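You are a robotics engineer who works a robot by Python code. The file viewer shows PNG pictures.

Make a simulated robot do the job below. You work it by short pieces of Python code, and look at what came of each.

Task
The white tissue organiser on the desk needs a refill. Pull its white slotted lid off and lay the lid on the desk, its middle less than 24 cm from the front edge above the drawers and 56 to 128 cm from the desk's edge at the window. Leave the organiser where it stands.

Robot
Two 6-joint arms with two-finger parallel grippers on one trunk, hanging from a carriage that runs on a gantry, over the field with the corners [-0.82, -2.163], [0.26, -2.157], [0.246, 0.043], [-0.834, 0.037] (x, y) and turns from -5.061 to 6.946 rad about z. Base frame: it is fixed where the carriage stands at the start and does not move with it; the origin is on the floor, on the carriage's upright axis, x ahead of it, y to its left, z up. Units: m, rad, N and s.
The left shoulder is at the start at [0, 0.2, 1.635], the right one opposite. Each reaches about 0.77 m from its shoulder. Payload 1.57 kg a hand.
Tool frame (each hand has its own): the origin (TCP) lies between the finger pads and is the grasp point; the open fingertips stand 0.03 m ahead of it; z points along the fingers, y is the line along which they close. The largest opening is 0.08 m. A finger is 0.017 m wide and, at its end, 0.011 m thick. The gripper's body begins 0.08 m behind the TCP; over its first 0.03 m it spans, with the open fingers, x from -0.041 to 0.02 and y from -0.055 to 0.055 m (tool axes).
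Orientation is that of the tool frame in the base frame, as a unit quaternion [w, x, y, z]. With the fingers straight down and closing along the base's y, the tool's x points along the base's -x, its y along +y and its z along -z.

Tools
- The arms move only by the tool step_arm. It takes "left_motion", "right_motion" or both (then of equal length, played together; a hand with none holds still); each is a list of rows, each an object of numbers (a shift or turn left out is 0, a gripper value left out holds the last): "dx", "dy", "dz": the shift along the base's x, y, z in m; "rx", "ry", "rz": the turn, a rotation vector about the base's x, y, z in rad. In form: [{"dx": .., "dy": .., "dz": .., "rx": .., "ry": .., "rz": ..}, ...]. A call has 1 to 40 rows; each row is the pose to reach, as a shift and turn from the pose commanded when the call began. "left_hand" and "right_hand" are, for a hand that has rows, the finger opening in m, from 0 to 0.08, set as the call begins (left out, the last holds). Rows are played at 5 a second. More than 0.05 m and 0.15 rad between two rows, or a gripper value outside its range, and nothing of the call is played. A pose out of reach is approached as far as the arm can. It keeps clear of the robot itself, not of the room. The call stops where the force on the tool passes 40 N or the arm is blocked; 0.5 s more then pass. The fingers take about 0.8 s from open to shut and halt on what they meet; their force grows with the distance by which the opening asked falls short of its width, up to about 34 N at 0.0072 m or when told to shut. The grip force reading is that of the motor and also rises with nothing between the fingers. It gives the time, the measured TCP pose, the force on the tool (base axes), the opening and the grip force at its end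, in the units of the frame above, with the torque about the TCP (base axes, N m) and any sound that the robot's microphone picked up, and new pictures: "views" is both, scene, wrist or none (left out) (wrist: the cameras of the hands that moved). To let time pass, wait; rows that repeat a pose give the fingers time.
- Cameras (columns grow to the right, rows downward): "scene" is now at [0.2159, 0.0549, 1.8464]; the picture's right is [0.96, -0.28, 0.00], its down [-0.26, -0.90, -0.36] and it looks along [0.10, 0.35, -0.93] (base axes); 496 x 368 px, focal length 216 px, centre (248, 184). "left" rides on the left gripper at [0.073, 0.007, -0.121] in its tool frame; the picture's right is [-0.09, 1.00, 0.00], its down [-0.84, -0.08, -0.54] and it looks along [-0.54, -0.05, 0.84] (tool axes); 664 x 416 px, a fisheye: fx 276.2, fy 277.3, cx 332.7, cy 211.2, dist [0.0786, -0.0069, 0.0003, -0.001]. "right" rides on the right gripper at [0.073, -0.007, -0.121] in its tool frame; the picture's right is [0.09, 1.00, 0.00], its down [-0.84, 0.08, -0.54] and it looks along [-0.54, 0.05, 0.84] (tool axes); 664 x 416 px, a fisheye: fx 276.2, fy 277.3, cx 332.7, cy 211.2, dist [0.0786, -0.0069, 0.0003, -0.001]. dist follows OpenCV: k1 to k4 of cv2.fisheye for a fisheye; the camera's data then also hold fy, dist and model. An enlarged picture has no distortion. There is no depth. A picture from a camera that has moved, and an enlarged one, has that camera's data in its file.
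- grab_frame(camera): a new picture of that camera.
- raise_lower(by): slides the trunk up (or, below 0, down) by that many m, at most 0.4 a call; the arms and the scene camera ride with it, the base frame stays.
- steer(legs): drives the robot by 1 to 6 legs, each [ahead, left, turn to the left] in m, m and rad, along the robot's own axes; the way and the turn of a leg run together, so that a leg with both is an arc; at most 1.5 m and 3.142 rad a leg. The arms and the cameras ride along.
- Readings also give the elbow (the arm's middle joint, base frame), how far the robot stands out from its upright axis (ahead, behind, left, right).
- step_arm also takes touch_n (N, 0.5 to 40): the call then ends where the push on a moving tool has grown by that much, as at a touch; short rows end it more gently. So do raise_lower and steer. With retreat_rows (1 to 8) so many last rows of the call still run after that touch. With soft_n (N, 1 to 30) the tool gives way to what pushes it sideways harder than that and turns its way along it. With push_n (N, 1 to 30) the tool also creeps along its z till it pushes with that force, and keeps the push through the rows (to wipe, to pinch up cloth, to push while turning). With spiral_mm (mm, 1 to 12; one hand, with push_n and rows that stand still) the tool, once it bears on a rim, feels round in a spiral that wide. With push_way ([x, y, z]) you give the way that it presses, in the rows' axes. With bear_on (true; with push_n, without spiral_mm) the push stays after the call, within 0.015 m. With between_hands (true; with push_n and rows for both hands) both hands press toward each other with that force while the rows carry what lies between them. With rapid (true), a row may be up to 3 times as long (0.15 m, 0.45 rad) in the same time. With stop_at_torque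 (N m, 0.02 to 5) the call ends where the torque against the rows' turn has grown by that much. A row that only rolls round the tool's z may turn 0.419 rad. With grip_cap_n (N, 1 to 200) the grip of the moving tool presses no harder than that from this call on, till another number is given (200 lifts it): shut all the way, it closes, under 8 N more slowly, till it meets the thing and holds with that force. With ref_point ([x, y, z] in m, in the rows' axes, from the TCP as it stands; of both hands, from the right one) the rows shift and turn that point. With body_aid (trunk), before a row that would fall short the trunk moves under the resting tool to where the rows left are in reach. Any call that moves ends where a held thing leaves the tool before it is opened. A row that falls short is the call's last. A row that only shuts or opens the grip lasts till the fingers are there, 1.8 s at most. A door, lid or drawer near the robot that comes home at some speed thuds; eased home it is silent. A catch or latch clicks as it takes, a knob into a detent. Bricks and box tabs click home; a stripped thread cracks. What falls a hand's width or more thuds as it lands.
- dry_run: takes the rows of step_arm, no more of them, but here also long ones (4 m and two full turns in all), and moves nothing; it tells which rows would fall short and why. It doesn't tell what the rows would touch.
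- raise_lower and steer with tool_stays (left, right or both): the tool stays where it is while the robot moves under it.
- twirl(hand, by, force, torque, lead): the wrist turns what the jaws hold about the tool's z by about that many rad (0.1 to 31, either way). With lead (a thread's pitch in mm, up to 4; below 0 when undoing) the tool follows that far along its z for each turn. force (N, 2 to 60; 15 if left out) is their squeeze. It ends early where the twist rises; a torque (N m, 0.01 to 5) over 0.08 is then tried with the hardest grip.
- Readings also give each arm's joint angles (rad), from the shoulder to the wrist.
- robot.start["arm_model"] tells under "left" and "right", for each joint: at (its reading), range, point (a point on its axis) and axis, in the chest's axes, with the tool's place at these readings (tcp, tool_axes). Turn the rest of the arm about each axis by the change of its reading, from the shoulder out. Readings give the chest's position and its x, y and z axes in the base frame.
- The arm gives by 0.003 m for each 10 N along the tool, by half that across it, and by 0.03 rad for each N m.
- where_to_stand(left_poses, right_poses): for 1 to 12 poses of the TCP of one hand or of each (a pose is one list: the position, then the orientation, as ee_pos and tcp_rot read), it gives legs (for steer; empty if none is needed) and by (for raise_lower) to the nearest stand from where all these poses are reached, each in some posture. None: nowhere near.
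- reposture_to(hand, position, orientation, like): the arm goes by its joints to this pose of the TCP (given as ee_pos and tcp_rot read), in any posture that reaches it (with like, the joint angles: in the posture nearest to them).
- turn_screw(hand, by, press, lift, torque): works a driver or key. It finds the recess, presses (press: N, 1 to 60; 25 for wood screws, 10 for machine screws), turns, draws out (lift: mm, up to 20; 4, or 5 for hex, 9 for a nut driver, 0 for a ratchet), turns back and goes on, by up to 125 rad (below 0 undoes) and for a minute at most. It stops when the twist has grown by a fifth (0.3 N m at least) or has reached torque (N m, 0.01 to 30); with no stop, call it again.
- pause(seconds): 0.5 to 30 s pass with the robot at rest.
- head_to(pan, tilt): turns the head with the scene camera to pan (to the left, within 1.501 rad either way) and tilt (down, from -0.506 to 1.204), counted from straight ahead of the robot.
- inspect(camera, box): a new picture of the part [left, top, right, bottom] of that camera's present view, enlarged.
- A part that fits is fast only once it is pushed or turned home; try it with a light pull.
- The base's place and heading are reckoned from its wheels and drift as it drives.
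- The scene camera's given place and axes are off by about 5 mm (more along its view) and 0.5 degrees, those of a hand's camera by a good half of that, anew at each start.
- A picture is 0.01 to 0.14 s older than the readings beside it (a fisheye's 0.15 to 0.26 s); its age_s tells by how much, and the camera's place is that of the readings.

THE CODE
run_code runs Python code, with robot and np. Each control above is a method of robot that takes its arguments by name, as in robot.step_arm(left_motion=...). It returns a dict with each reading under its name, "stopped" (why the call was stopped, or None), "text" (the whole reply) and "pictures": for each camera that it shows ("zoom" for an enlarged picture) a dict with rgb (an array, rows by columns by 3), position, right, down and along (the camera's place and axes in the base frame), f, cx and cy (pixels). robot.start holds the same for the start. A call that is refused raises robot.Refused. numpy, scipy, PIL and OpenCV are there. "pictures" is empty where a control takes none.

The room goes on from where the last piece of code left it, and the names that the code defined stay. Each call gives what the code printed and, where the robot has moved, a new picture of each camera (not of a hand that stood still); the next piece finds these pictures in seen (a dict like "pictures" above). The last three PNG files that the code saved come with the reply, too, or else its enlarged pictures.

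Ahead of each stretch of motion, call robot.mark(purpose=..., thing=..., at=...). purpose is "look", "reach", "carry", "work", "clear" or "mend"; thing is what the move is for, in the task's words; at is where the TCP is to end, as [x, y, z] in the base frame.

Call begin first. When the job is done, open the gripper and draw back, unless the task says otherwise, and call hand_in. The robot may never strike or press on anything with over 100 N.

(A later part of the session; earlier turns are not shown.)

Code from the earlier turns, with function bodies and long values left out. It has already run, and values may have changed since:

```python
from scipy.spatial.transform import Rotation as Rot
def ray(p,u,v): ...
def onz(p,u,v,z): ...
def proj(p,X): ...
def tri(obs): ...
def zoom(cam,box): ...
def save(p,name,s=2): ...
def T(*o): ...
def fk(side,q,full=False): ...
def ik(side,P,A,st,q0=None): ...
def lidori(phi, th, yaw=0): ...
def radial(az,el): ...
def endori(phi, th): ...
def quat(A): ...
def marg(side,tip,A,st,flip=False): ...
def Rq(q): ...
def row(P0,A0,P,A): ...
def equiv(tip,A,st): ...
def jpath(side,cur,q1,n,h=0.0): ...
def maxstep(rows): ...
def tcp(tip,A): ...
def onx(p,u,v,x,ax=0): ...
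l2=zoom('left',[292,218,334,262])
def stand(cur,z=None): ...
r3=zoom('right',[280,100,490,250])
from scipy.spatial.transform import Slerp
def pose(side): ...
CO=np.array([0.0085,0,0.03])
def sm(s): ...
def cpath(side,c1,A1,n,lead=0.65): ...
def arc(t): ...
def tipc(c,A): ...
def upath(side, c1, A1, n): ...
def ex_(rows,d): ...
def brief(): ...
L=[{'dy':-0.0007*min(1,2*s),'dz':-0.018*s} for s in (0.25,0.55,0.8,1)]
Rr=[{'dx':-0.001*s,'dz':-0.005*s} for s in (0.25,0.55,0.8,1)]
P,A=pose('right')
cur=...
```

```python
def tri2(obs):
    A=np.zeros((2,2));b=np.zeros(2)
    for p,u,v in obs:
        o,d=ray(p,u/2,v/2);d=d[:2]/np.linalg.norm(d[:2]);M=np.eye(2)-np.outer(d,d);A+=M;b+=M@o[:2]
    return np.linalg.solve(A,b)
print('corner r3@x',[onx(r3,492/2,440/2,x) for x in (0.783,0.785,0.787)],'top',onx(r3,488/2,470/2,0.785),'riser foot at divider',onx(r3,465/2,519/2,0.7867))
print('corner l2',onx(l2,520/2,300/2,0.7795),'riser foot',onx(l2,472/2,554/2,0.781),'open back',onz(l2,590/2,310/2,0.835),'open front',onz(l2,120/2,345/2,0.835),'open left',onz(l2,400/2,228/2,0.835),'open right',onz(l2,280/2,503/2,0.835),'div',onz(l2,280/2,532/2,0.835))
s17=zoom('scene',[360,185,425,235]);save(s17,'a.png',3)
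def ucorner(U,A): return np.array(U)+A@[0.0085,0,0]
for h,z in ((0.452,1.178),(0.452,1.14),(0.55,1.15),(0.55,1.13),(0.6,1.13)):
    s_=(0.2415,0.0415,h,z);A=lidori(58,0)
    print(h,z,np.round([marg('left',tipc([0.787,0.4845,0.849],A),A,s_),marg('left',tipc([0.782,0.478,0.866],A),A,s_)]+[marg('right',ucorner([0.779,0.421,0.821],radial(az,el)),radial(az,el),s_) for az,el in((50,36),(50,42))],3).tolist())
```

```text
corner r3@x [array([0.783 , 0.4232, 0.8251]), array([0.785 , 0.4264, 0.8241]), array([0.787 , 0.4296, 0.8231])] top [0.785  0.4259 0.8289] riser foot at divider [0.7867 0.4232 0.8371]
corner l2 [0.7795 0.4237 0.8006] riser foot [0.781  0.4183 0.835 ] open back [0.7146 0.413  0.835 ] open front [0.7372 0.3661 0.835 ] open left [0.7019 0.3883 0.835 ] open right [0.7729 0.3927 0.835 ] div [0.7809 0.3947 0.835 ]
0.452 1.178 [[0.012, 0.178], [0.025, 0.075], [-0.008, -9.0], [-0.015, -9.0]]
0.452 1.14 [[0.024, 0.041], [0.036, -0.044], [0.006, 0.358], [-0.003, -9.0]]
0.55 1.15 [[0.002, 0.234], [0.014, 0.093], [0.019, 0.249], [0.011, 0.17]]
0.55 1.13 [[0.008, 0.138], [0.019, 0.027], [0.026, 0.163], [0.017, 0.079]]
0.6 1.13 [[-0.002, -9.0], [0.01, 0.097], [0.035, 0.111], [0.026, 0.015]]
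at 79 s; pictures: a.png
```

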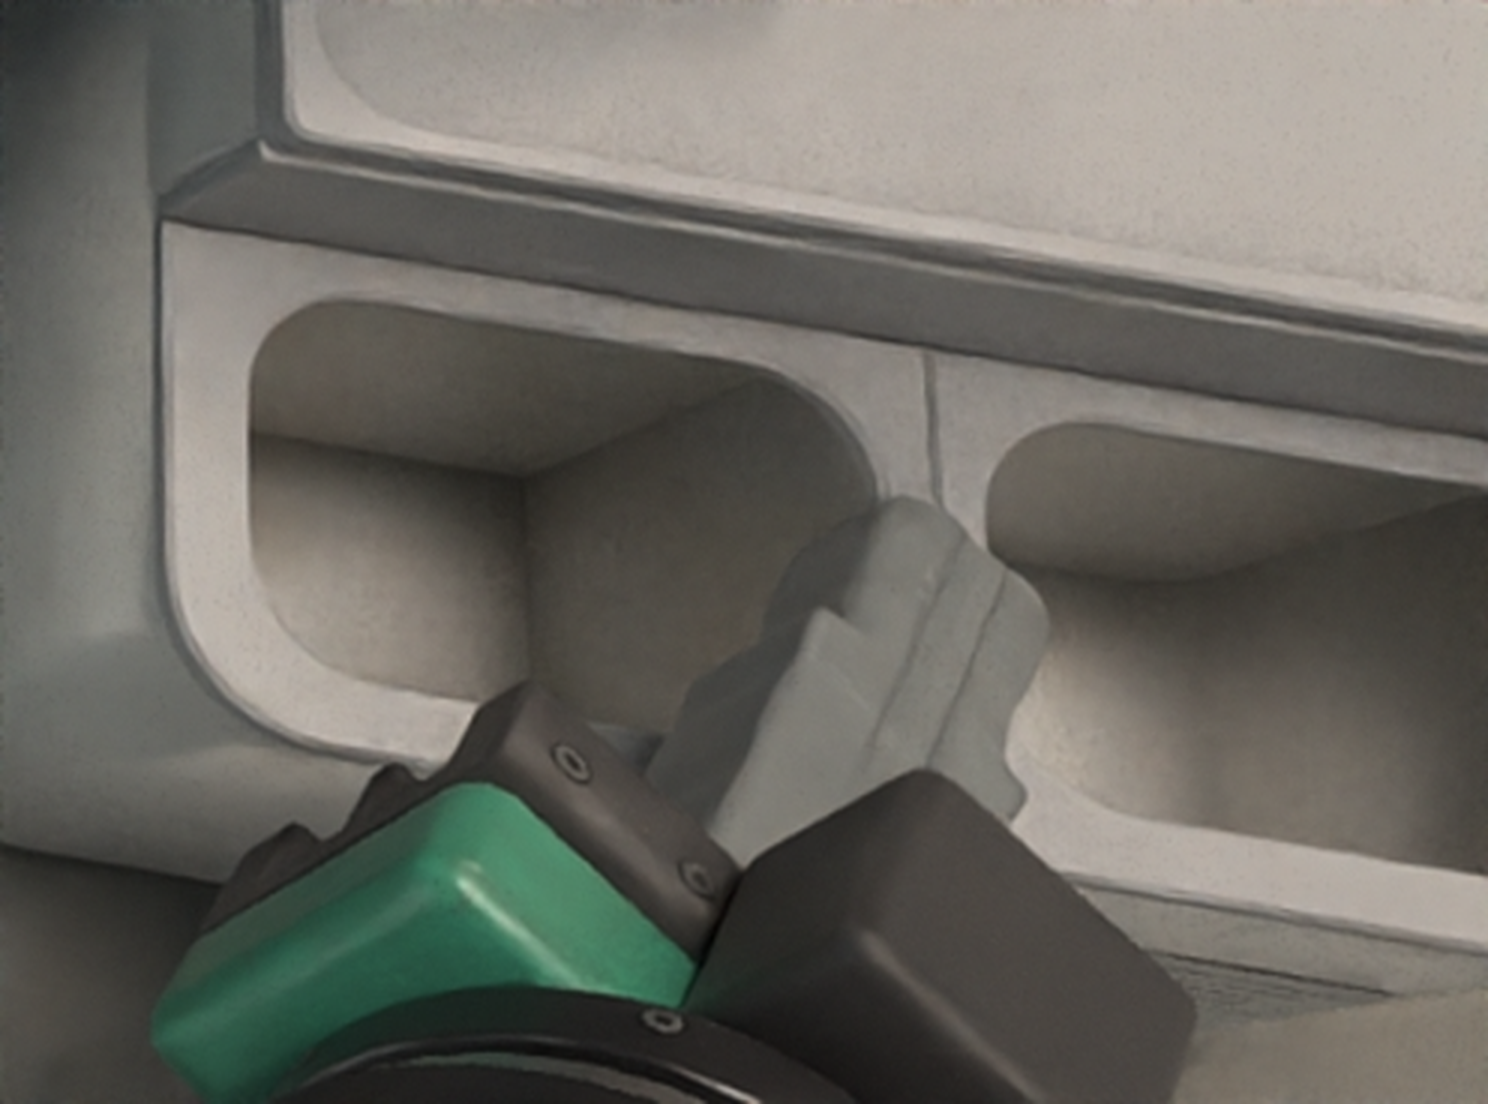

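```python
AR=radial(46,40);U1=np.array([0.774,0.4185,0.818])
robot.mark(purpose='reach',thing='white tissue organiser (brace its body inside the pocket)',at=(U1-AR@[-0.0085,0,0.03]).tolist())
cur=robot.raise_lower(by=-0.033,tool_stays='both');brief();print(cur['chest position'])
if cur['stopped'] is None:
    cur=robot.steer(legs=[[0,0,0.08]],tool_stays='both');print(cur['text'])
for s in('left','right'): P,A=pose(s);print(P+A@CO)
s18=zoom('scene',[350,140,470,250]);save(s18,'a.png',2)
```

```text
{'stopped': None, 'left_ee_pos': [0.7647, 0.484, 0.8725], 'left_ft_force': [0.5, 0.1, -0.8], 'left_moment': [0.06, 0.08, 0.04], 'left_gripper_width': 0.0051, 'left_gripper_force': 0.0, 'right_ee_pos': [0.7566, 0.3676, 0.8627], 'right_ft_force': [0.2, -0.2, 0.2], 'right_moment': [0.0, -0.04, 0.03], 'right_gripper_width': 0.0, 'right_gripper_force': 23.8}
[0.2425, 0.0417, 1.1453]
t: 82.3
left_ee_pos: [0.765, 0.4835, 0.873]
left_tcp_rot: [0.483, 0.001, 0.875, 0.002]
left_ft_force: [0.1, 0.2, -2.6]
left_moment: [0.07, 0.08, -0.02]
left_gripper_width: 0.0051
left_gripper_force: 0.1
left_joint angles: [0.024, 1.007, 0.0, 0.632, 0.653, -0.82, -0.803]
left_elbow: [0.372, 0.3588, 1.0128]
right_ee_pos: [0.7571, 0.3679, 0.8602]
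right_tcp_rot: [0.46, -0.364, 0.78, 0.217]
right_ft_force: [0.0, -0.2, 0.0]
right_moment: [-0.02, 0.02, -0.02]
right_gripper_width: 0.0
right_gripper_force: 23.2
right_joint angles: [-0.347, 0.681, 0.0, 1.197, -0.002, -0.81, 0.005]
right_elbow: [0.4817, 0.0376, 0.9274]
trunk travel left (down, up): [-0.144, 0.492]
robot x, y, heading: [0.243, 0.0421, 0.532]
stands out: [0.707, 0.094, 0.269, 0.281]
chest position: [0.2426, 0.0416, 1.1454]
chest axes: [[0.8621, 0.5067, -0.0001], [-0.5067, 0.8621, -0.0002], [0.0, 0.0002, 1.0]]
head pan, tilt: [1.29, 1.201]
[0.7859 0.4836 0.8498]
[0.7712 0.385  0.8383]
at 83 s; pictures: scene, a.png
```

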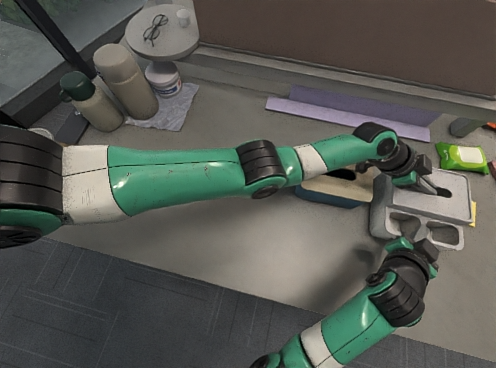

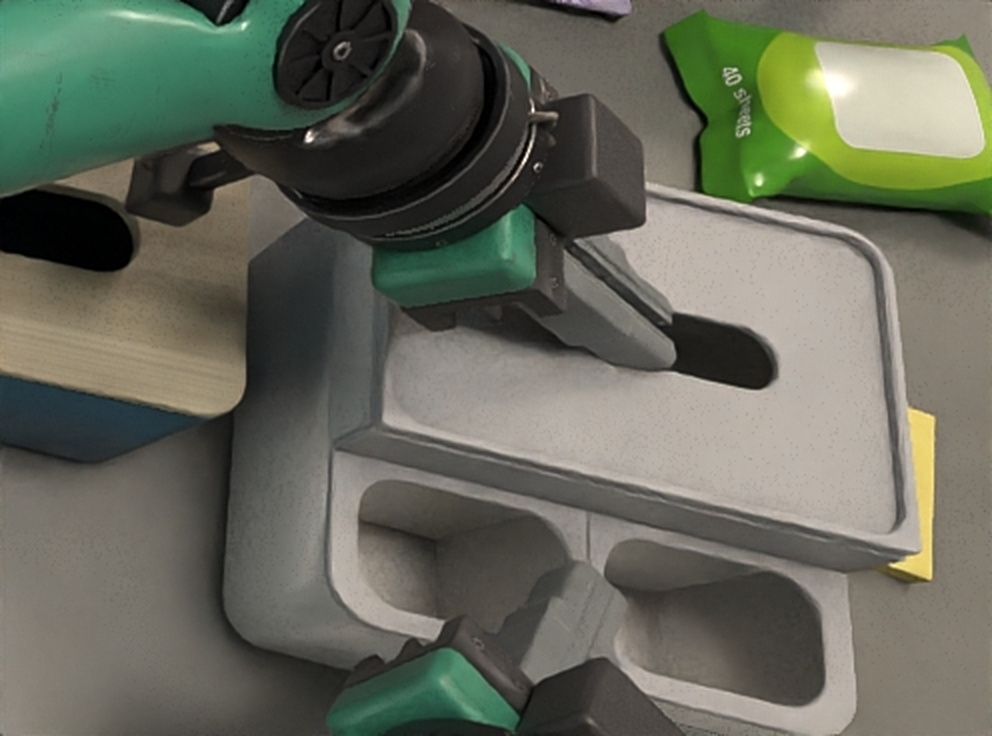

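```python
U1=np.array([0.7746,0.419,0.818]);C1=U1+AR@[0.017,0,0]
P0,A0=pose('right');c0=P0+A0@CO;sl=Slerp([0,1],Rot.from_matrix([A0,AR]))
way=[(c0+[-0.006,0.001,0.002],0.25),(np.array([0.753,0.389,0.840]),0.65),(np.array([0.748,0.391,0.834]),0.92),(C1-0.027*AR[:,2],1),(C1-0.016*AR[:,2],1),(C1-0.006*AR[:,2],1)]
Rr=[row(P0,A0,c-sl(a).as_matrix()@CO,sl(a).as_matrix()) for c,a in way]
L=[{'dx':-0.003*s,'dy':-0.002*s,'dz':-0.0012*s*s} for s in (0.3,0.7,1,1,1,1)]
dr=robot.dry_run(left_motion=L+[ex_(L,[-0.003,-0.005,0.012])],right_motion=Rr+[ex_(Rr,0.02*AR[:,2])])['text'];print(dr)
if 'every row' in dr:
    cur=robot.step_arm(left_motion=L,right_motion=Rr,touch_n=6);print(cur['text'])
    for s in('left','right'): P,A=pose(s);print(P+A@CO)
    print(C1)
    save(zoom('scene',[372,195,452,255]),'a.png',2);save(zoom('right',[250,120,460,280]),'b.png',2)
```

```text
right hand would fall short: row 2, 3, 4 (row 2: joint 5 at its end (1 is at the shoulder); short by 0.004 m and 0.035 rad; another posture of the arm reaches the last pose; with body_aid the robot looks for a place from which the rows are in reach)
at 86 s; pictures: scene
```

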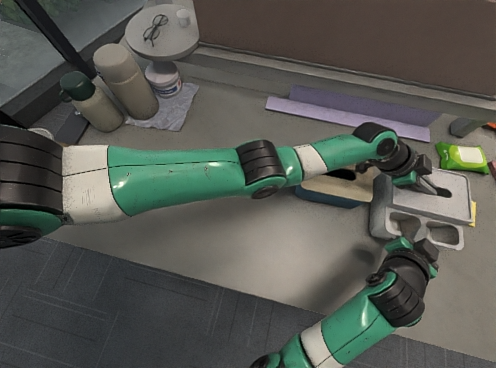

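```python
AR=radial(46,39);C1=U1+AR@[0.017,0,0]
way=[(c0+[-0.007,0.002,0.002],49,28),(np.array([0.754,0.391,0.839]),47.5,28.5),(np.array([0.750,0.393,0.831]),46.5,30),(C1-0.023*AR[:,2],46,33),(C1-0.013*AR[:,2],46,36.5),(C1-0.005*AR[:,2],46,39)]
Rr=[row(P0,A0,c-radial(a,e)@CO,radial(a,e)) for c,a,e in way]
for c,a,e in way: B=radial(a,e);print(c,c-B@[0.017,0,0],np.round(marg('right',tipc(c,B),B,stand(cur)),3))
dr=robot.dry_run(left_motion=L+[ex_(L,[-0.003,-0.005,0.012])],right_motion=Rr+[ex_(Rr,0.018*AR[:,2])])['text'];print(dr)
if 'every row' in dr:
    cur=robot.step_arm(left_motion=L,right_motion=Rr,touch_n=6);print(cur['text'])
    for s in('left','right'): P,A=pose(s);print(P+A@CO)
    print(C1)
    save(zoom('scene',[372,195,452,255]),'a.png',2);save(zoom('right',[250,120,460,280]),'b.png',2)
```

```text
[0.7642 0.387  0.8403] [0.7695 0.393  0.8553] [0.062 0.155]
[0.754 0.391 0.839] [0.7595 0.397  0.8539] [0.064 0.133]
[0.75  0.393 0.831] [0.7559 0.3992 0.8457] [0.06  0.122]
[0.7548 0.3984 0.8193] [0.7612 0.4051 0.8335] [0.046 0.128]
[0.7602 0.404  0.813 ] [0.7672 0.4113 0.8266] [0.032 0.123]
[0.7645 0.4085 0.8079] [0.7719 0.4162 0.8211] [0.021 0.142]
every row is in reach
t: 91.3
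left_ee_pos: [0.7618, 0.4817, 0.8736]
left_tcp_rot: [0.483, -0.002, 0.876, 0.001]
left_ft_force: [1.0, 0.2, -1.0]
left_moment: [-0.09, 0.04, 0.03]
left_gripper_width: 0.0051
left_gripper_force: 0.1
left_joint angles: [0.024, 0.983, 0.0, 0.679, 0.641, -0.838, -0.782]
left_elbow: [0.3704, 0.3547, 1.0063]
right_ee_pos: [0.7517, 0.3952, 0.8329]
right_tcp_rot: [0.397, -0.354, 0.83, 0.168]
right_ft_force: [-0.3, 0.7, -0.9]
right_moment: [-0.03, 0.01, -0.01]
right_gripper_width: 0.0
right_gripper_force: 23.6
right_joint angles: [-0.417, 0.878, 0.0, 0.826, -0.154, -0.822, 0.194]
right_elbow: [0.4925, 0.0751, 0.9771]
left joints allow a turn about the tool's z of: [2.094, -3.665]
right joints allow a turn about the tool's z of: [2.793, -3.142]
trunk travel left (down, up): [-0.144, 0.492]
robot x, y, heading: [0.243, 0.0421, 0.534]
stands out: [0.704, 0.094, 0.269, 0.283]
chest position: [0.2426, 0.0418, 1.1454]
chest axes: [[0.8621, 0.5068, 0.0], [-0.5068, 0.8621, 0.0], [0.0, 0.0, 1.0]]
head pan, tilt: [1.29, 1.201]
[0.7826 0.4818 0.8504]
[0.7642 0.4081 0.8074]
[0.7672 0.4113 0.8048]
at 93 s; pictures: scene, right, a.png, b.png
```

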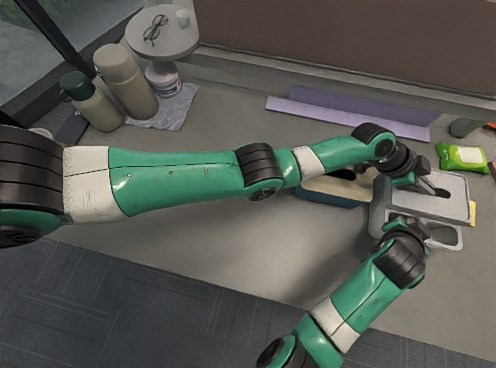

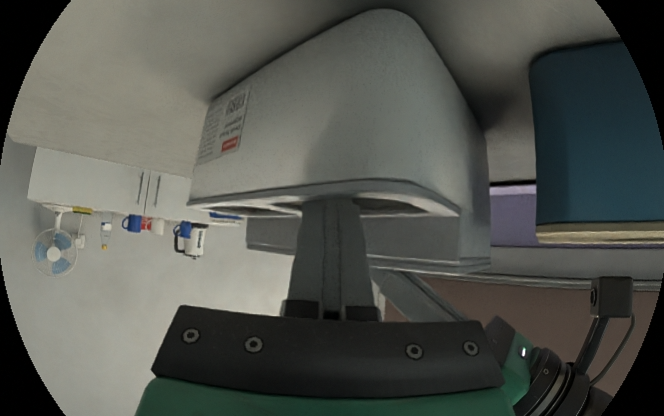

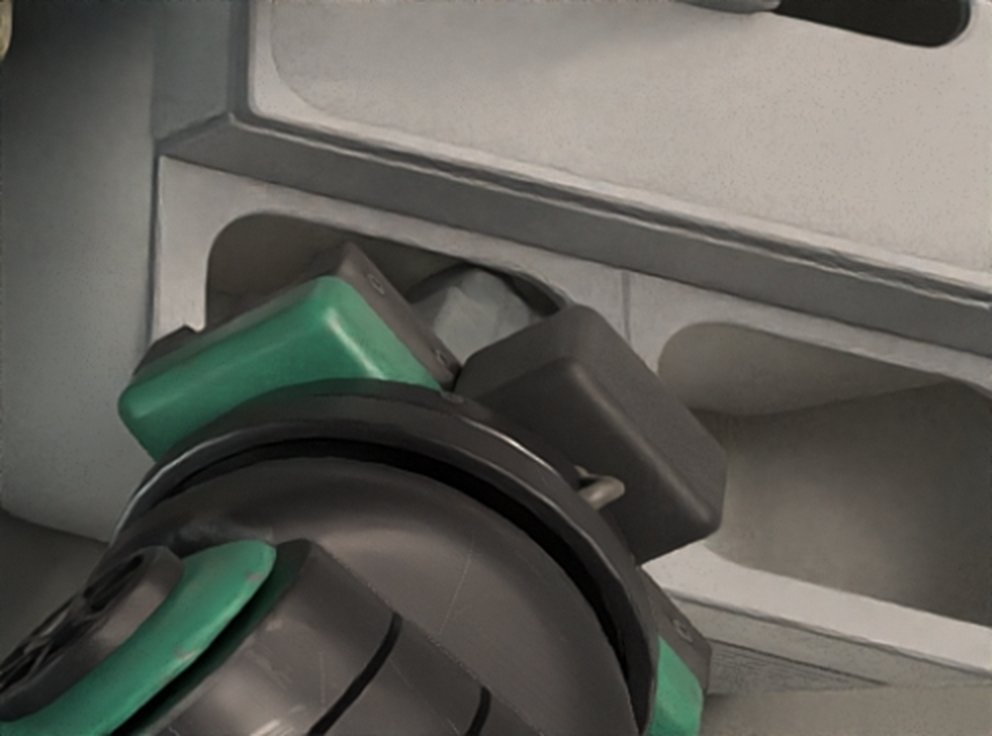

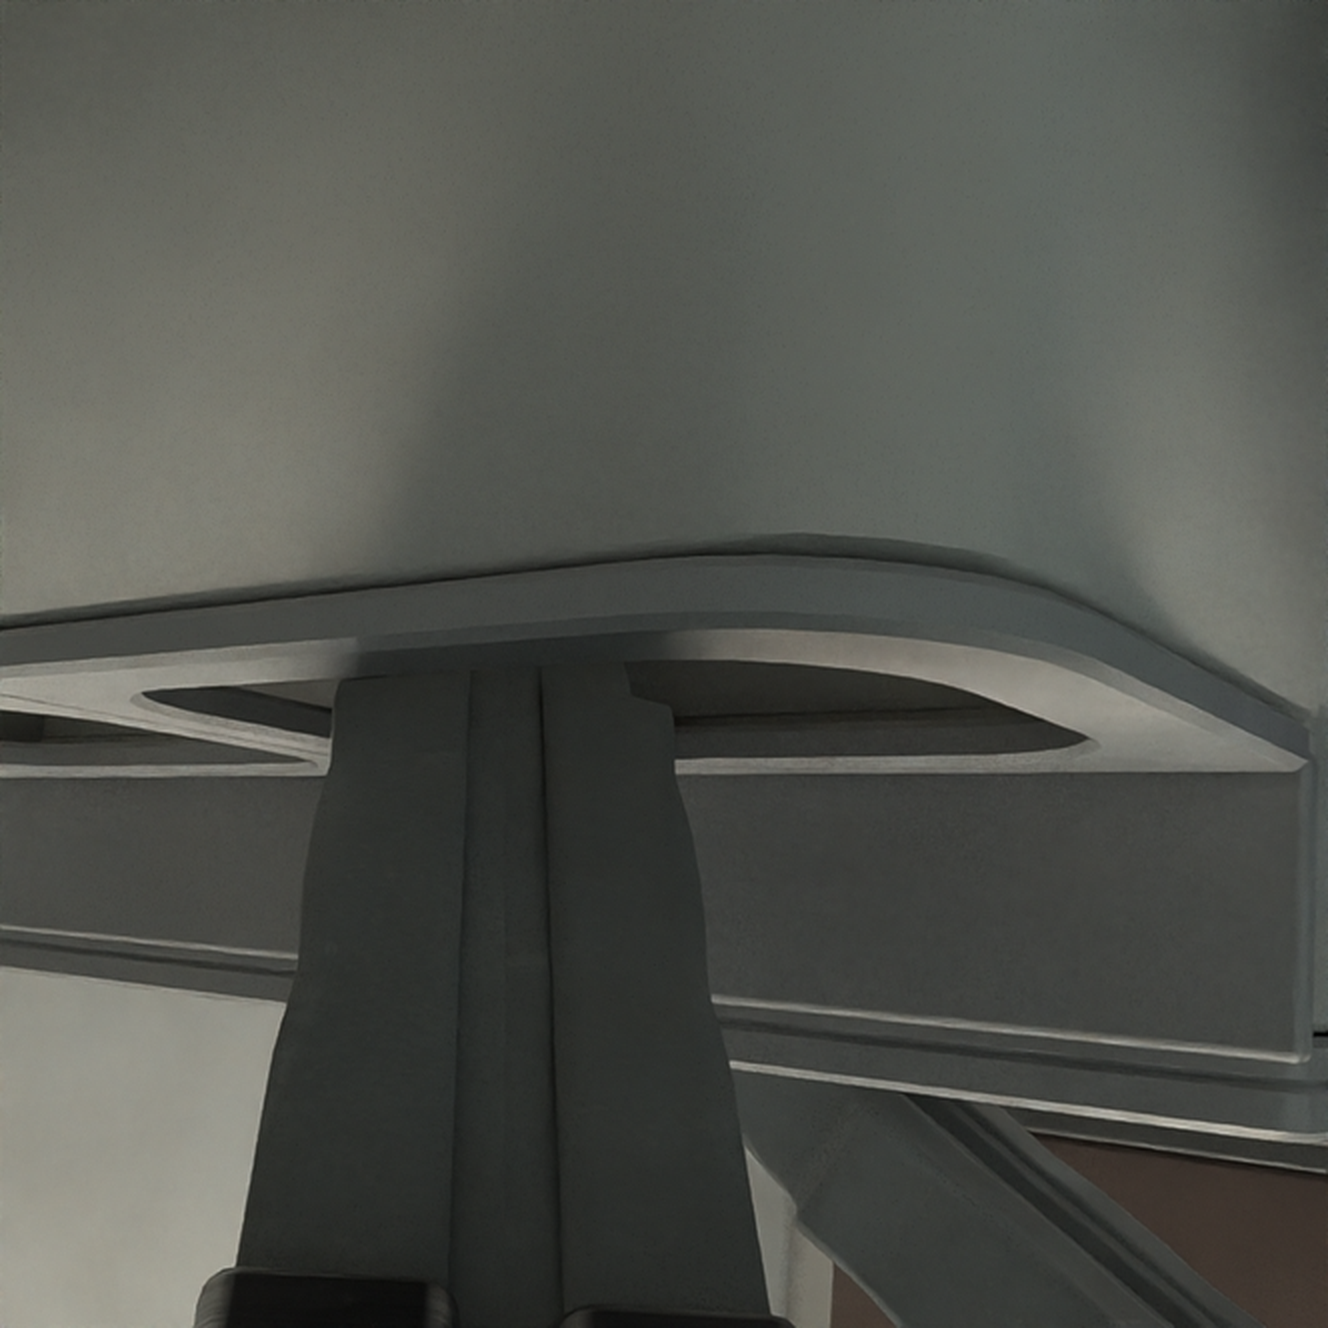

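```python
P,A=pose('right');z=AR[:,2]
robot.mark(purpose='work',thing='white tissue organiser (hold its body down)',at=(P+0.008*z).tolist())
def vec(d): return dict(zip(('dx','dy','dz'),map(float,d)))
cur=robot.step_arm(right_motion=[vec(z*s) for s in (0.004,0.007,0.009,0.011)],touch_n=5);brief()
for s in('left','right'): P,A=pose(s);print(P+A@CO)
save(zoom('scene',[372,195,452,255]),'a.png',2);save(zoom('right',[250,120,460,280]),'b.png',1)
```

```text
{'stopped': "stopped in row 4 (right hand): the force on the tool changed by as much as was asked; the commanded pose now lies on the row's line, as far along as the tool got", 'left_ee_pos': [0.762, 0.4821, 0.8731], 'left_ft_force': [1.7, 1.0, -1.2], 'left_moment': [-0.06, -0.02, 0.08], 'left_gripper_width': 0.0051, 'left_gripper_force': 0.0, 'right_ee_pos': [0.7552, 0.3973, 0.8304], 'right_ft_force': [-0.9, 1.3, -0.3], 'right_moment': [0.03, 0.02, 0.02], 'right_gripper_width': 0.0, 'right_gripper_force': 23.7, 'stopped in row 4 (right hand)': "the force on the tool changed by as much as was asked; the commanded pose now lies on the row's line, as far along as the tool got"}
[0.7829 0.4822 0.85  ]
[0.7677 0.4103 0.805 ]
at 97 s; pictures: scene, a.png, b.png
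```

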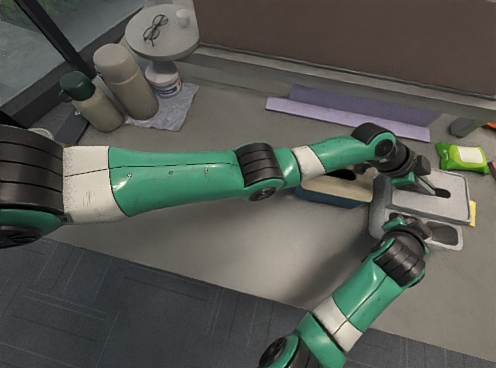

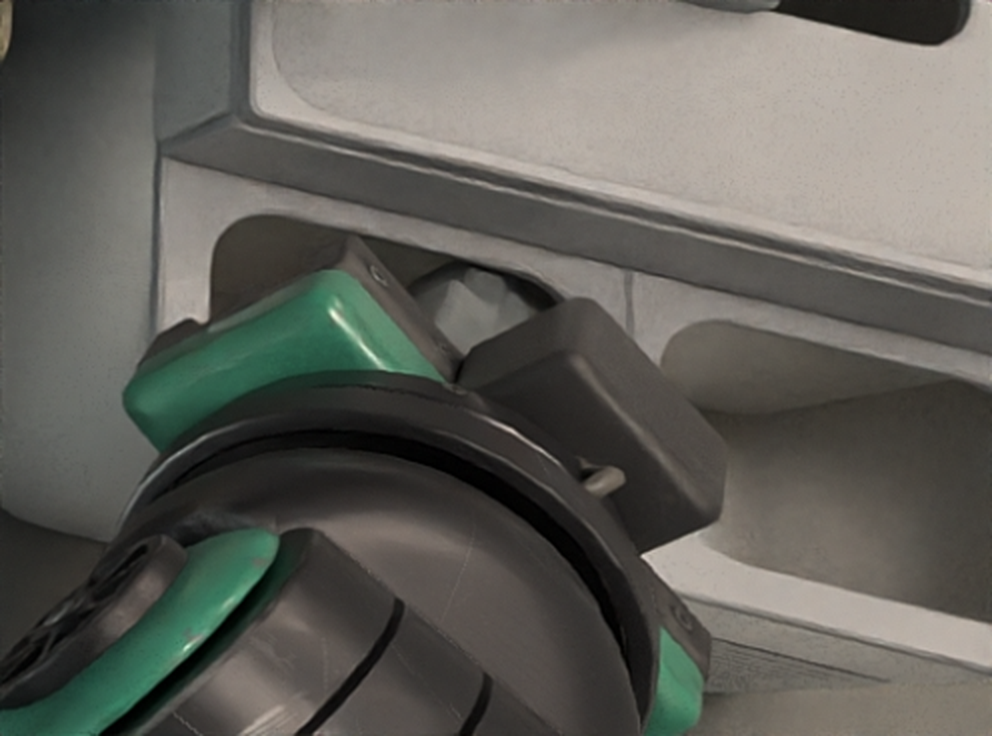

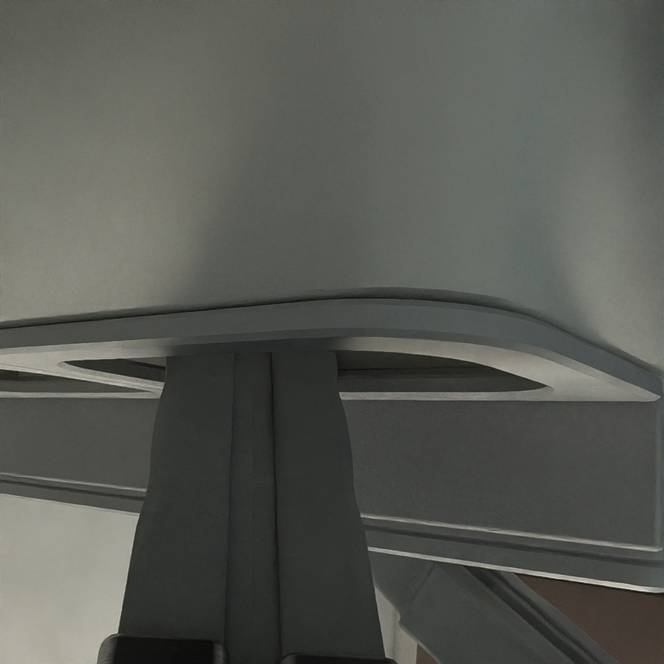

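```python
def brief(): print({k.replace('left_','L ').replace('right_','R '):cur[k] for k in cur if any(w in k for w in('ee_pos','ft_force','moment','left_gripper_width','stopped','sound','heard'))})
Pg,Ag=pose('left')
robot.mark(purpose='work',thing='white slotted lid (pull off)',at=(Pg+[0,0,0.008]).tolist())
dR=z*0.006+[0,0.001,-0.0005];dL=np.array([-0.0005,-0.003,0.0005])
cur=robot.step_arm(right_motion=[vec(dR*0.5),vec(dR)],left_motion=[vec(dL*0.5),vec(dL)]);brief()
save(zoom('left',[50,60,250,210]),'a.png',1);save(zoom('right',[200,0,520,290]),'b.png',1)
```

```text
{'stopped': None, 'L ee_pos': [0.7644, 0.4842, 0.8753], 'L ft_force': [3.5, 6.9, 0.0], 'L moment': [0.25, -0.13, 0.24], 'L gripper_width': 0.0051, 'R ee_pos': [0.757, 0.4014, 0.8287], 'R ft_force': [-4.9, -6.7, 6.6], 'R moment': [0.08, -0.04, 0.03], 'heard': 'pop'}
at 101 s; pictures: scene, right, a.png, b.png
```

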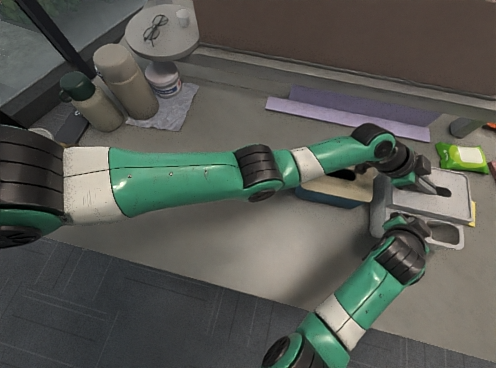

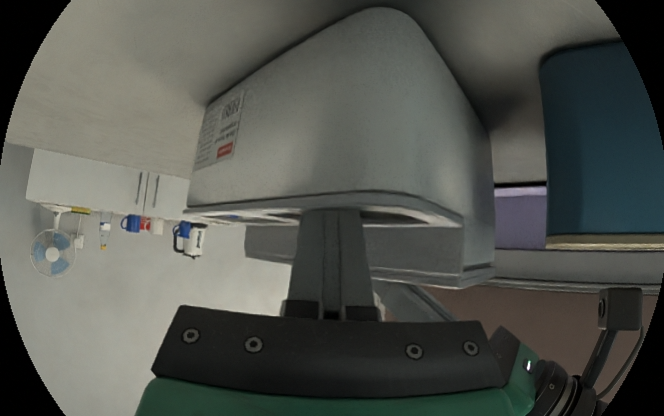

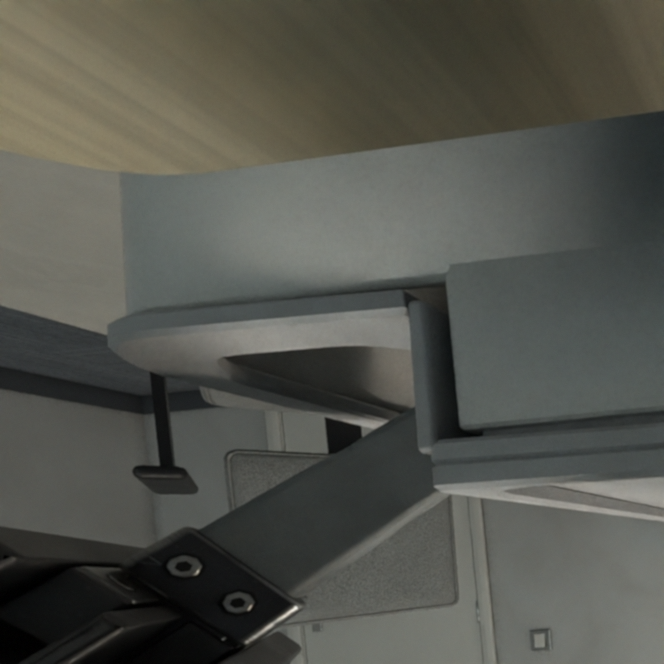

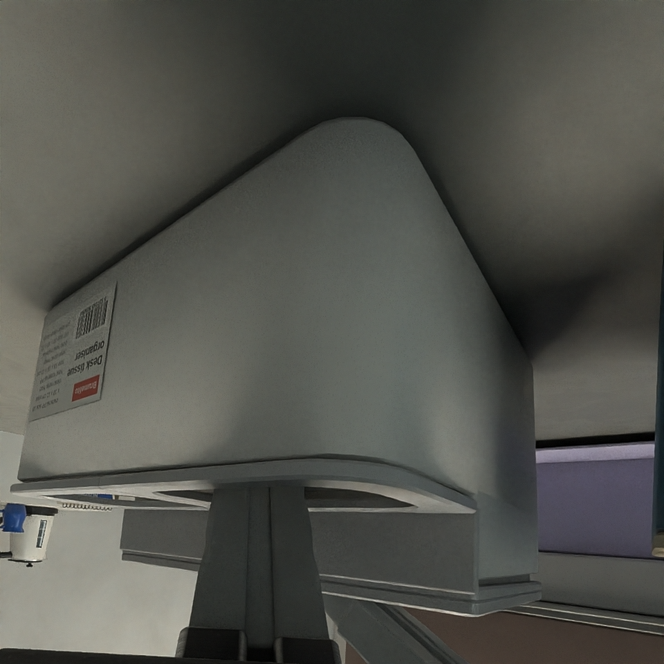

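```python
dR2=-z*0.009+[0,-0.001,0.001];dL2=np.array([0.0005,0.004,0.005])
cur=robot.step_arm(right_motion=[vec(dR2*0.5),vec(dR2*0.85),vec(dR2)],left_motion=[vec(dL2*[0.6,0.6,0.25]),vec(dL2*[1,1,0.65]),vec(dL2)]);brief()
save(zoom('left',[50,40,330,210]),'a.png',2);save(zoom('right',[170,100,520,310]),'b.png',2);save(zoom('scene',[362,160,482,260]),'c.png',2)
for s in('left','right'): P,A=pose(s);print(P+A@CO)
```

```text
{'stopped': None, 'L ee_pos': [0.763, 0.4834, 0.8779], 'L ft_force': [-0.1, 0.0, -0.1], 'L moment': [0.06, -0.02, 0.02], 'L gripper_width': 0.0051, 'R ee_pos': [0.7535, 0.3959, 0.8329], 'R ft_force': [-0.5, 0.5, -0.2], 'R moment': [0.02, -0.01, 0.03]}
[0.7839 0.4835 0.8547]
[0.766  0.4088 0.8074]
at 107 s; pictures: scene, right, left, a.png, b.png, c.png
```

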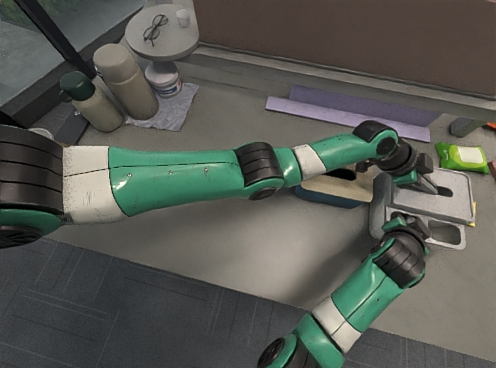

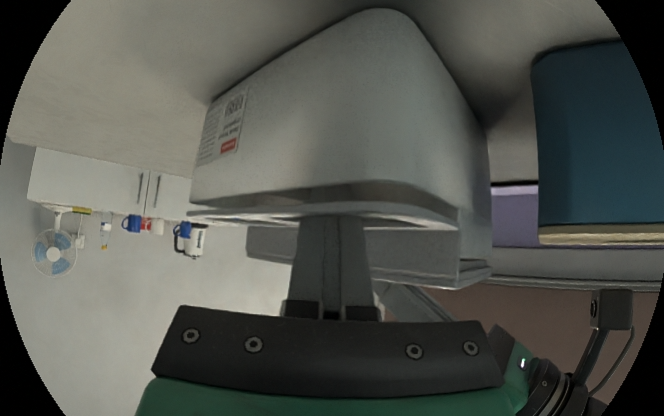

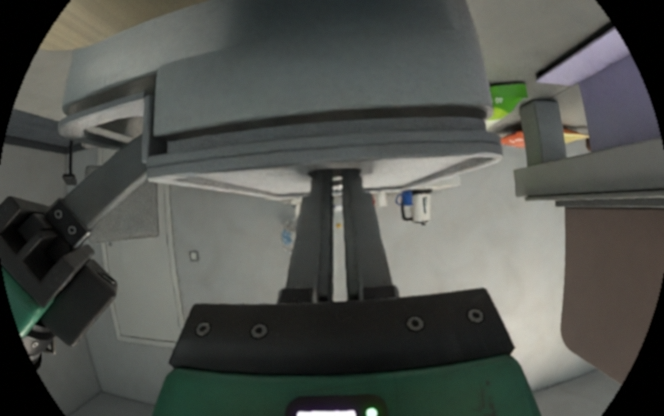

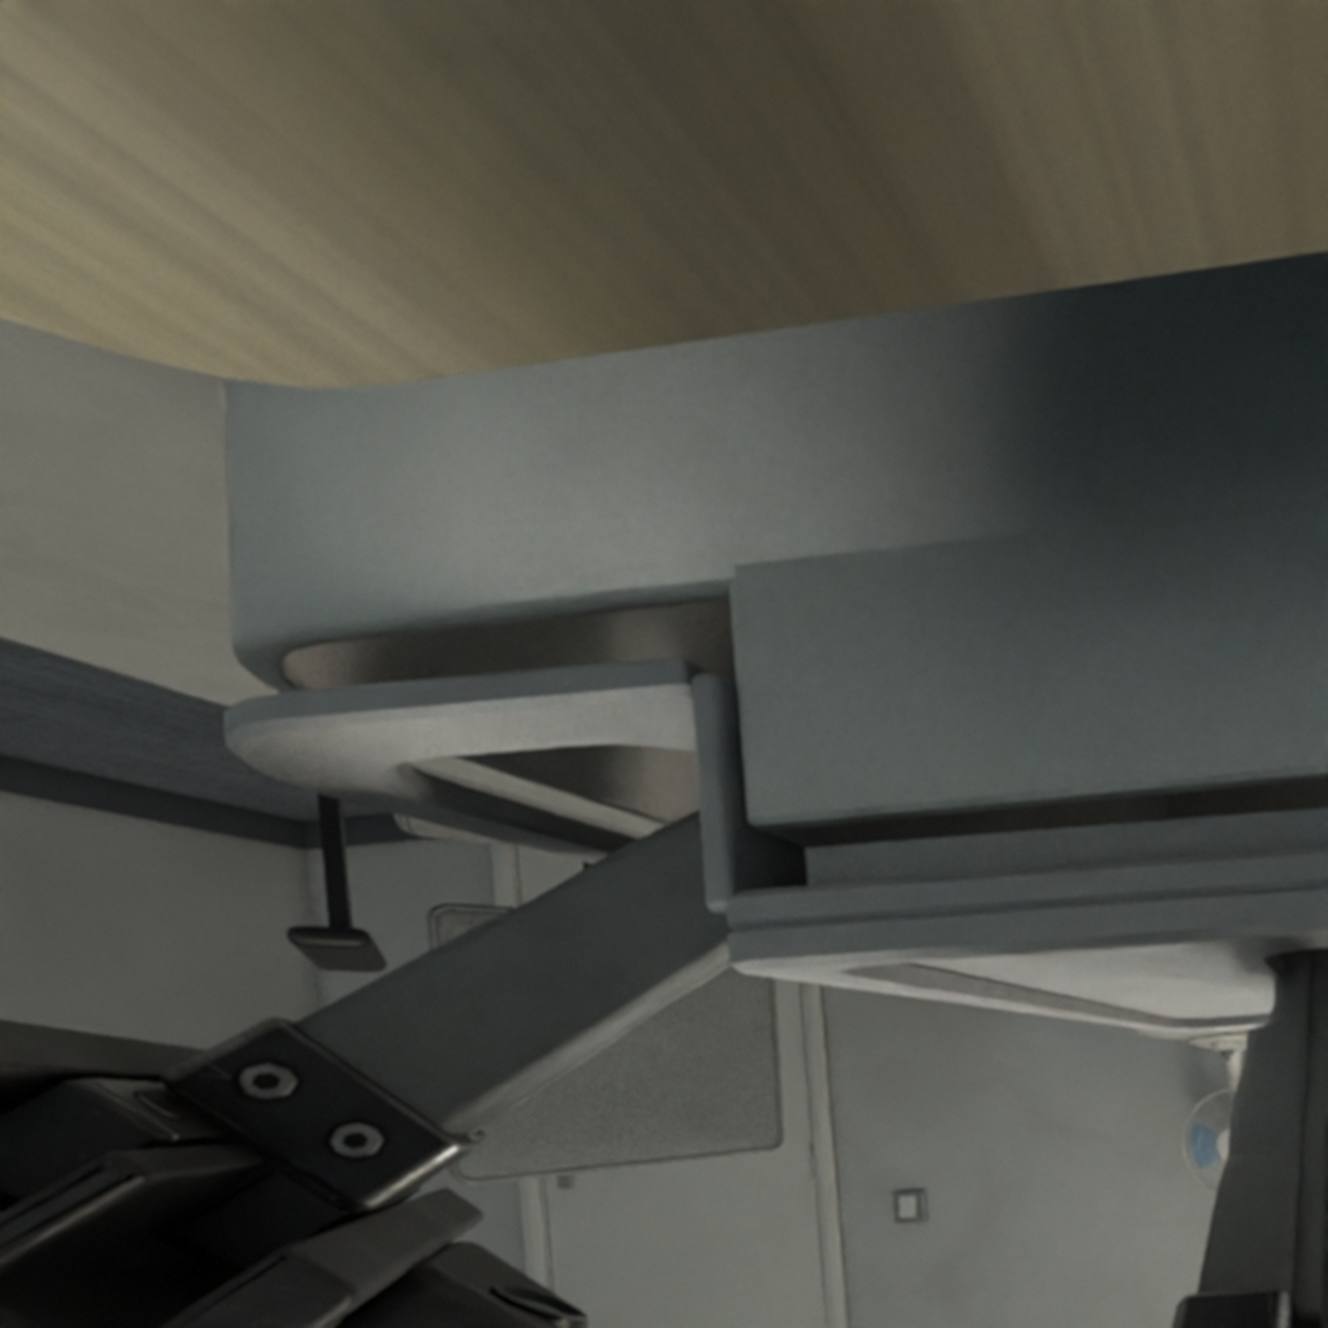

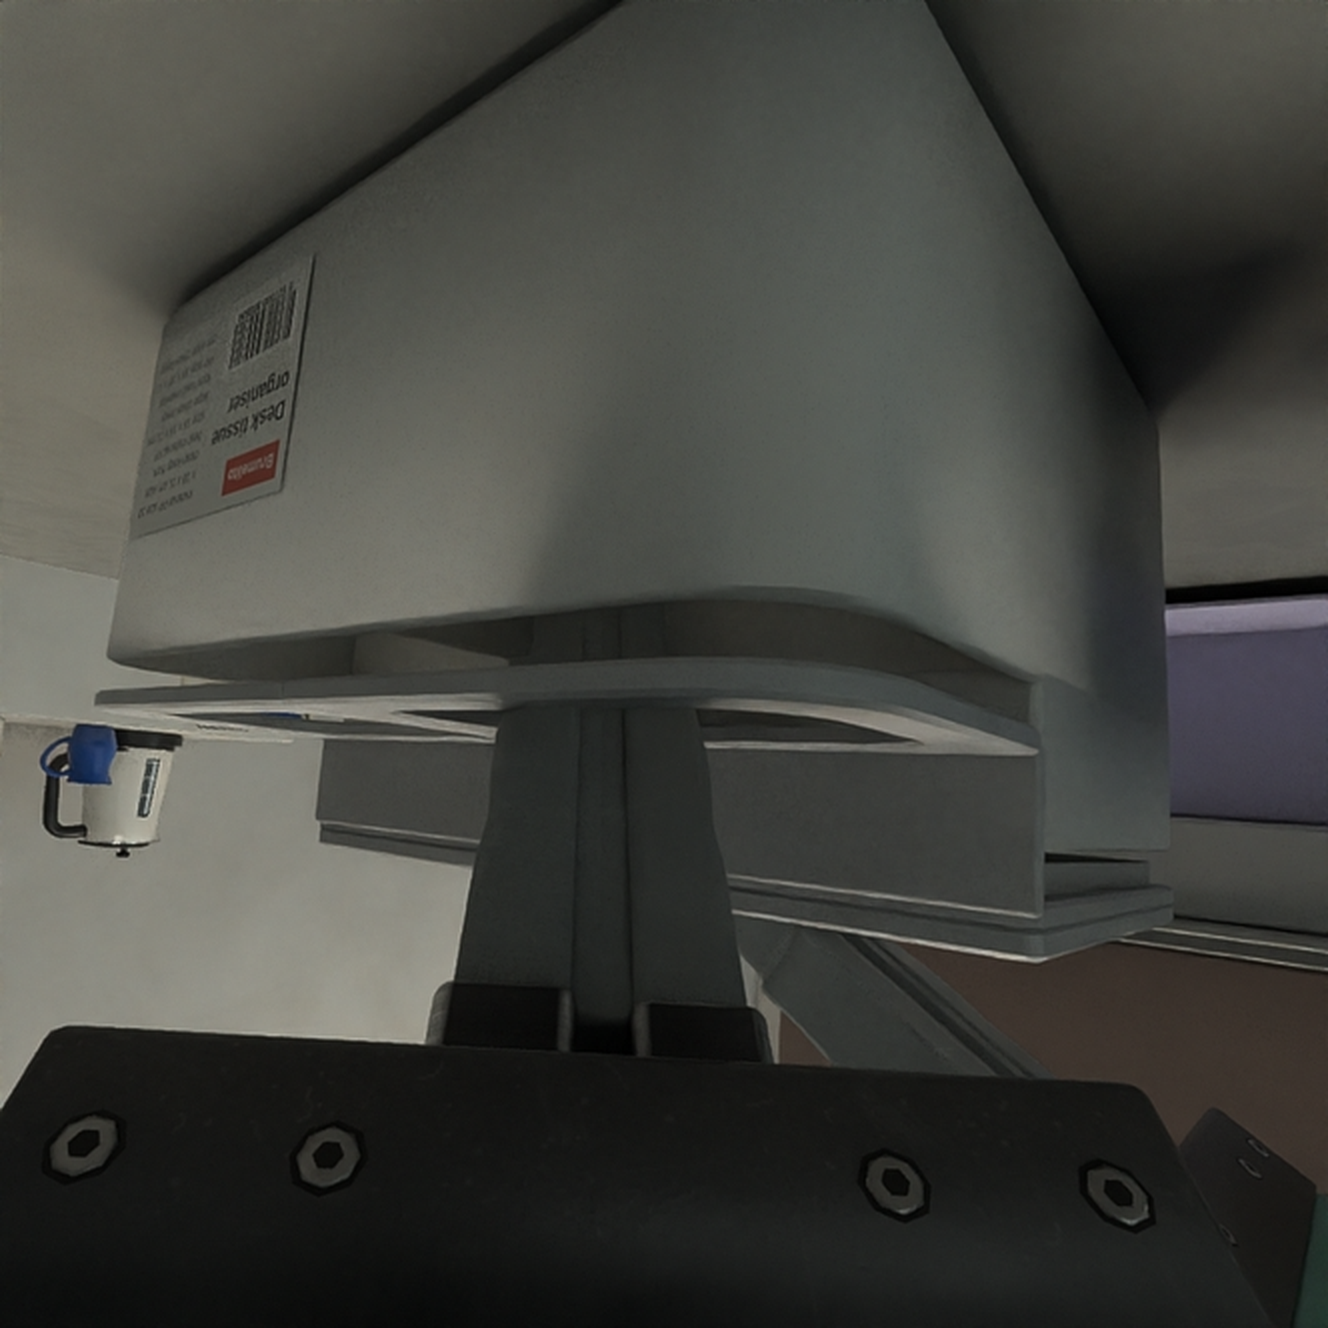

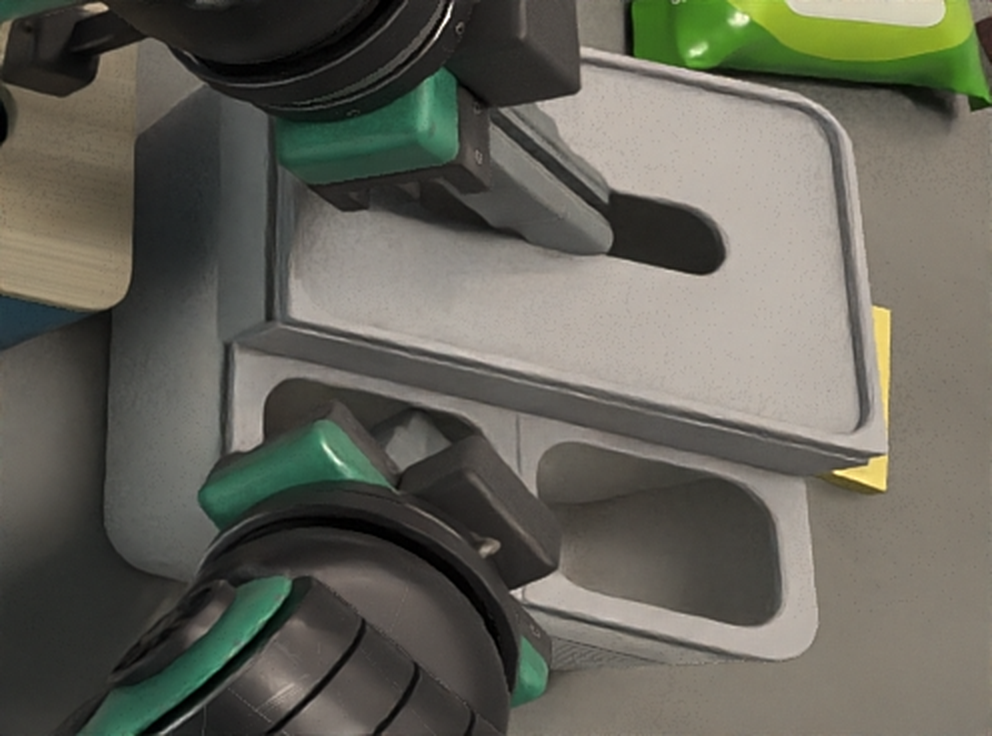

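```python
P0,A0=pose('right');c0=P0+A0@CO
way=[([0.7615,0.404,0.816],46,36.5),([0.756,0.399,0.825],46,33),([0.751,0.394,0.838],46,30),([0.748,0.388,0.854],46,27.5),([0.748,0.365,0.866],45,26),([0.755,0.325,0.870],43,25),([0.767,0.28,0.870],40,24),([0.78,0.235,0.870],36.5,23),([0.792,0.195,0.87],33.5,22),([0.80,0.17,0.87],32,22)]
Rr=[row(P0,A0,np.array(c)-radial(a,e)@CO,radial(a,e)) for c,a,e in way];print(maxstep(Rr))
dr=robot.dry_run(right_motion=Rr)['text'];print(dr)
if 'every row' in dr:
    robot.mark(purpose='clear',thing='white tissue organiser',at=(np.array(way[-1][0])-radial(32,22)@CO).tolist())
    cur=robot.step_arm(right_motion=Rr);brief()
    s20=zoom('scene',[340,140,500,280]);save(s20,'a.png',2)
```

```text
(np.float64(0.0456269952453934), np.float64(0.06353019818060517))
right hand would fall short: row 6, 7, 8, 9, 10 (row 6: joint 5 at its end (1 is at the shoulder); short by 0.021 m and 0.017 rad; the last pose is in reach with the trunk moved by 0.05 m; with body_aid the robot looks for a place from which the rows are in reach)
at 110 s; pictures: scene
```

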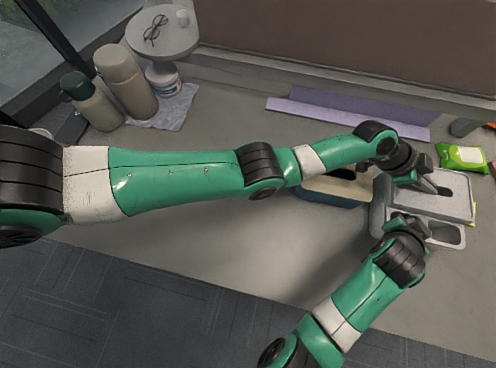

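```python
way=[([0.7615,0.404,0.816],46,36.5),([0.756,0.399,0.825],46,33),([0.751,0.394,0.838],46,30),([0.750,0.389,0.854],46,26.5),([0.759,0.368,0.865],45,23.5),([0.779,0.332,0.868],43.5,21),([0.803,0.293,0.868],41,19.5),([0.826,0.253,0.868],37.5,18.5),([0.845,0.22,0.868],34.5,18),([0.855,0.20,0.868],33,18)]
Rr=[row(P0,A0,np.array(c)-radial(a,e)@CO,radial(a,e)) for c,a,e in way];print(maxstep(Rr))
print([round(marg('right',tipc(c,radial(a,e)),radial(a,e),stand(cur))[1],3) for c,a,e in way])
dr=robot.dry_run(right_motion=Rr)['text'];print(dr)
if 'every row' in dr:
    robot.mark(purpose='clear',thing='white tissue organiser',at=(np.array(way[-1][0])-radial(33,18)@CO).tolist())
    cur=robot.step_arm(right_motion=Rr);brief()
    s20=zoom('scene',[336,140,496,280]);save(s20,'a.png',2)
```

```text
(np.float64(0.04481107014047432), np.float64(0.063530198180605))
[np.float64(0.114), np.float64(0.111), np.float64(0.1), np.float64(0.11), np.float64(0.116), np.float64(0.14), np.float64(0.16), np.float64(0.171), np.float64(0.176), np.float64(0.171)]
every row is in reach
{'stopped': None, 'L ee_pos': [0.763, 0.4834, 0.8779], 'L ft_force': [-0.2, 0.0, -0.6], 'L moment': [-0.03, 0.0, 0.0], 'L gripper_width': 0.0051, 'R ee_pos': [0.8328, 0.1836, 0.8873], 'R ft_force': [0.5, 0.3, 0.0], 'R moment': [-0.03, 0.0, -0.03]}
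at 115 s; pictures: scene, right, a.png
```

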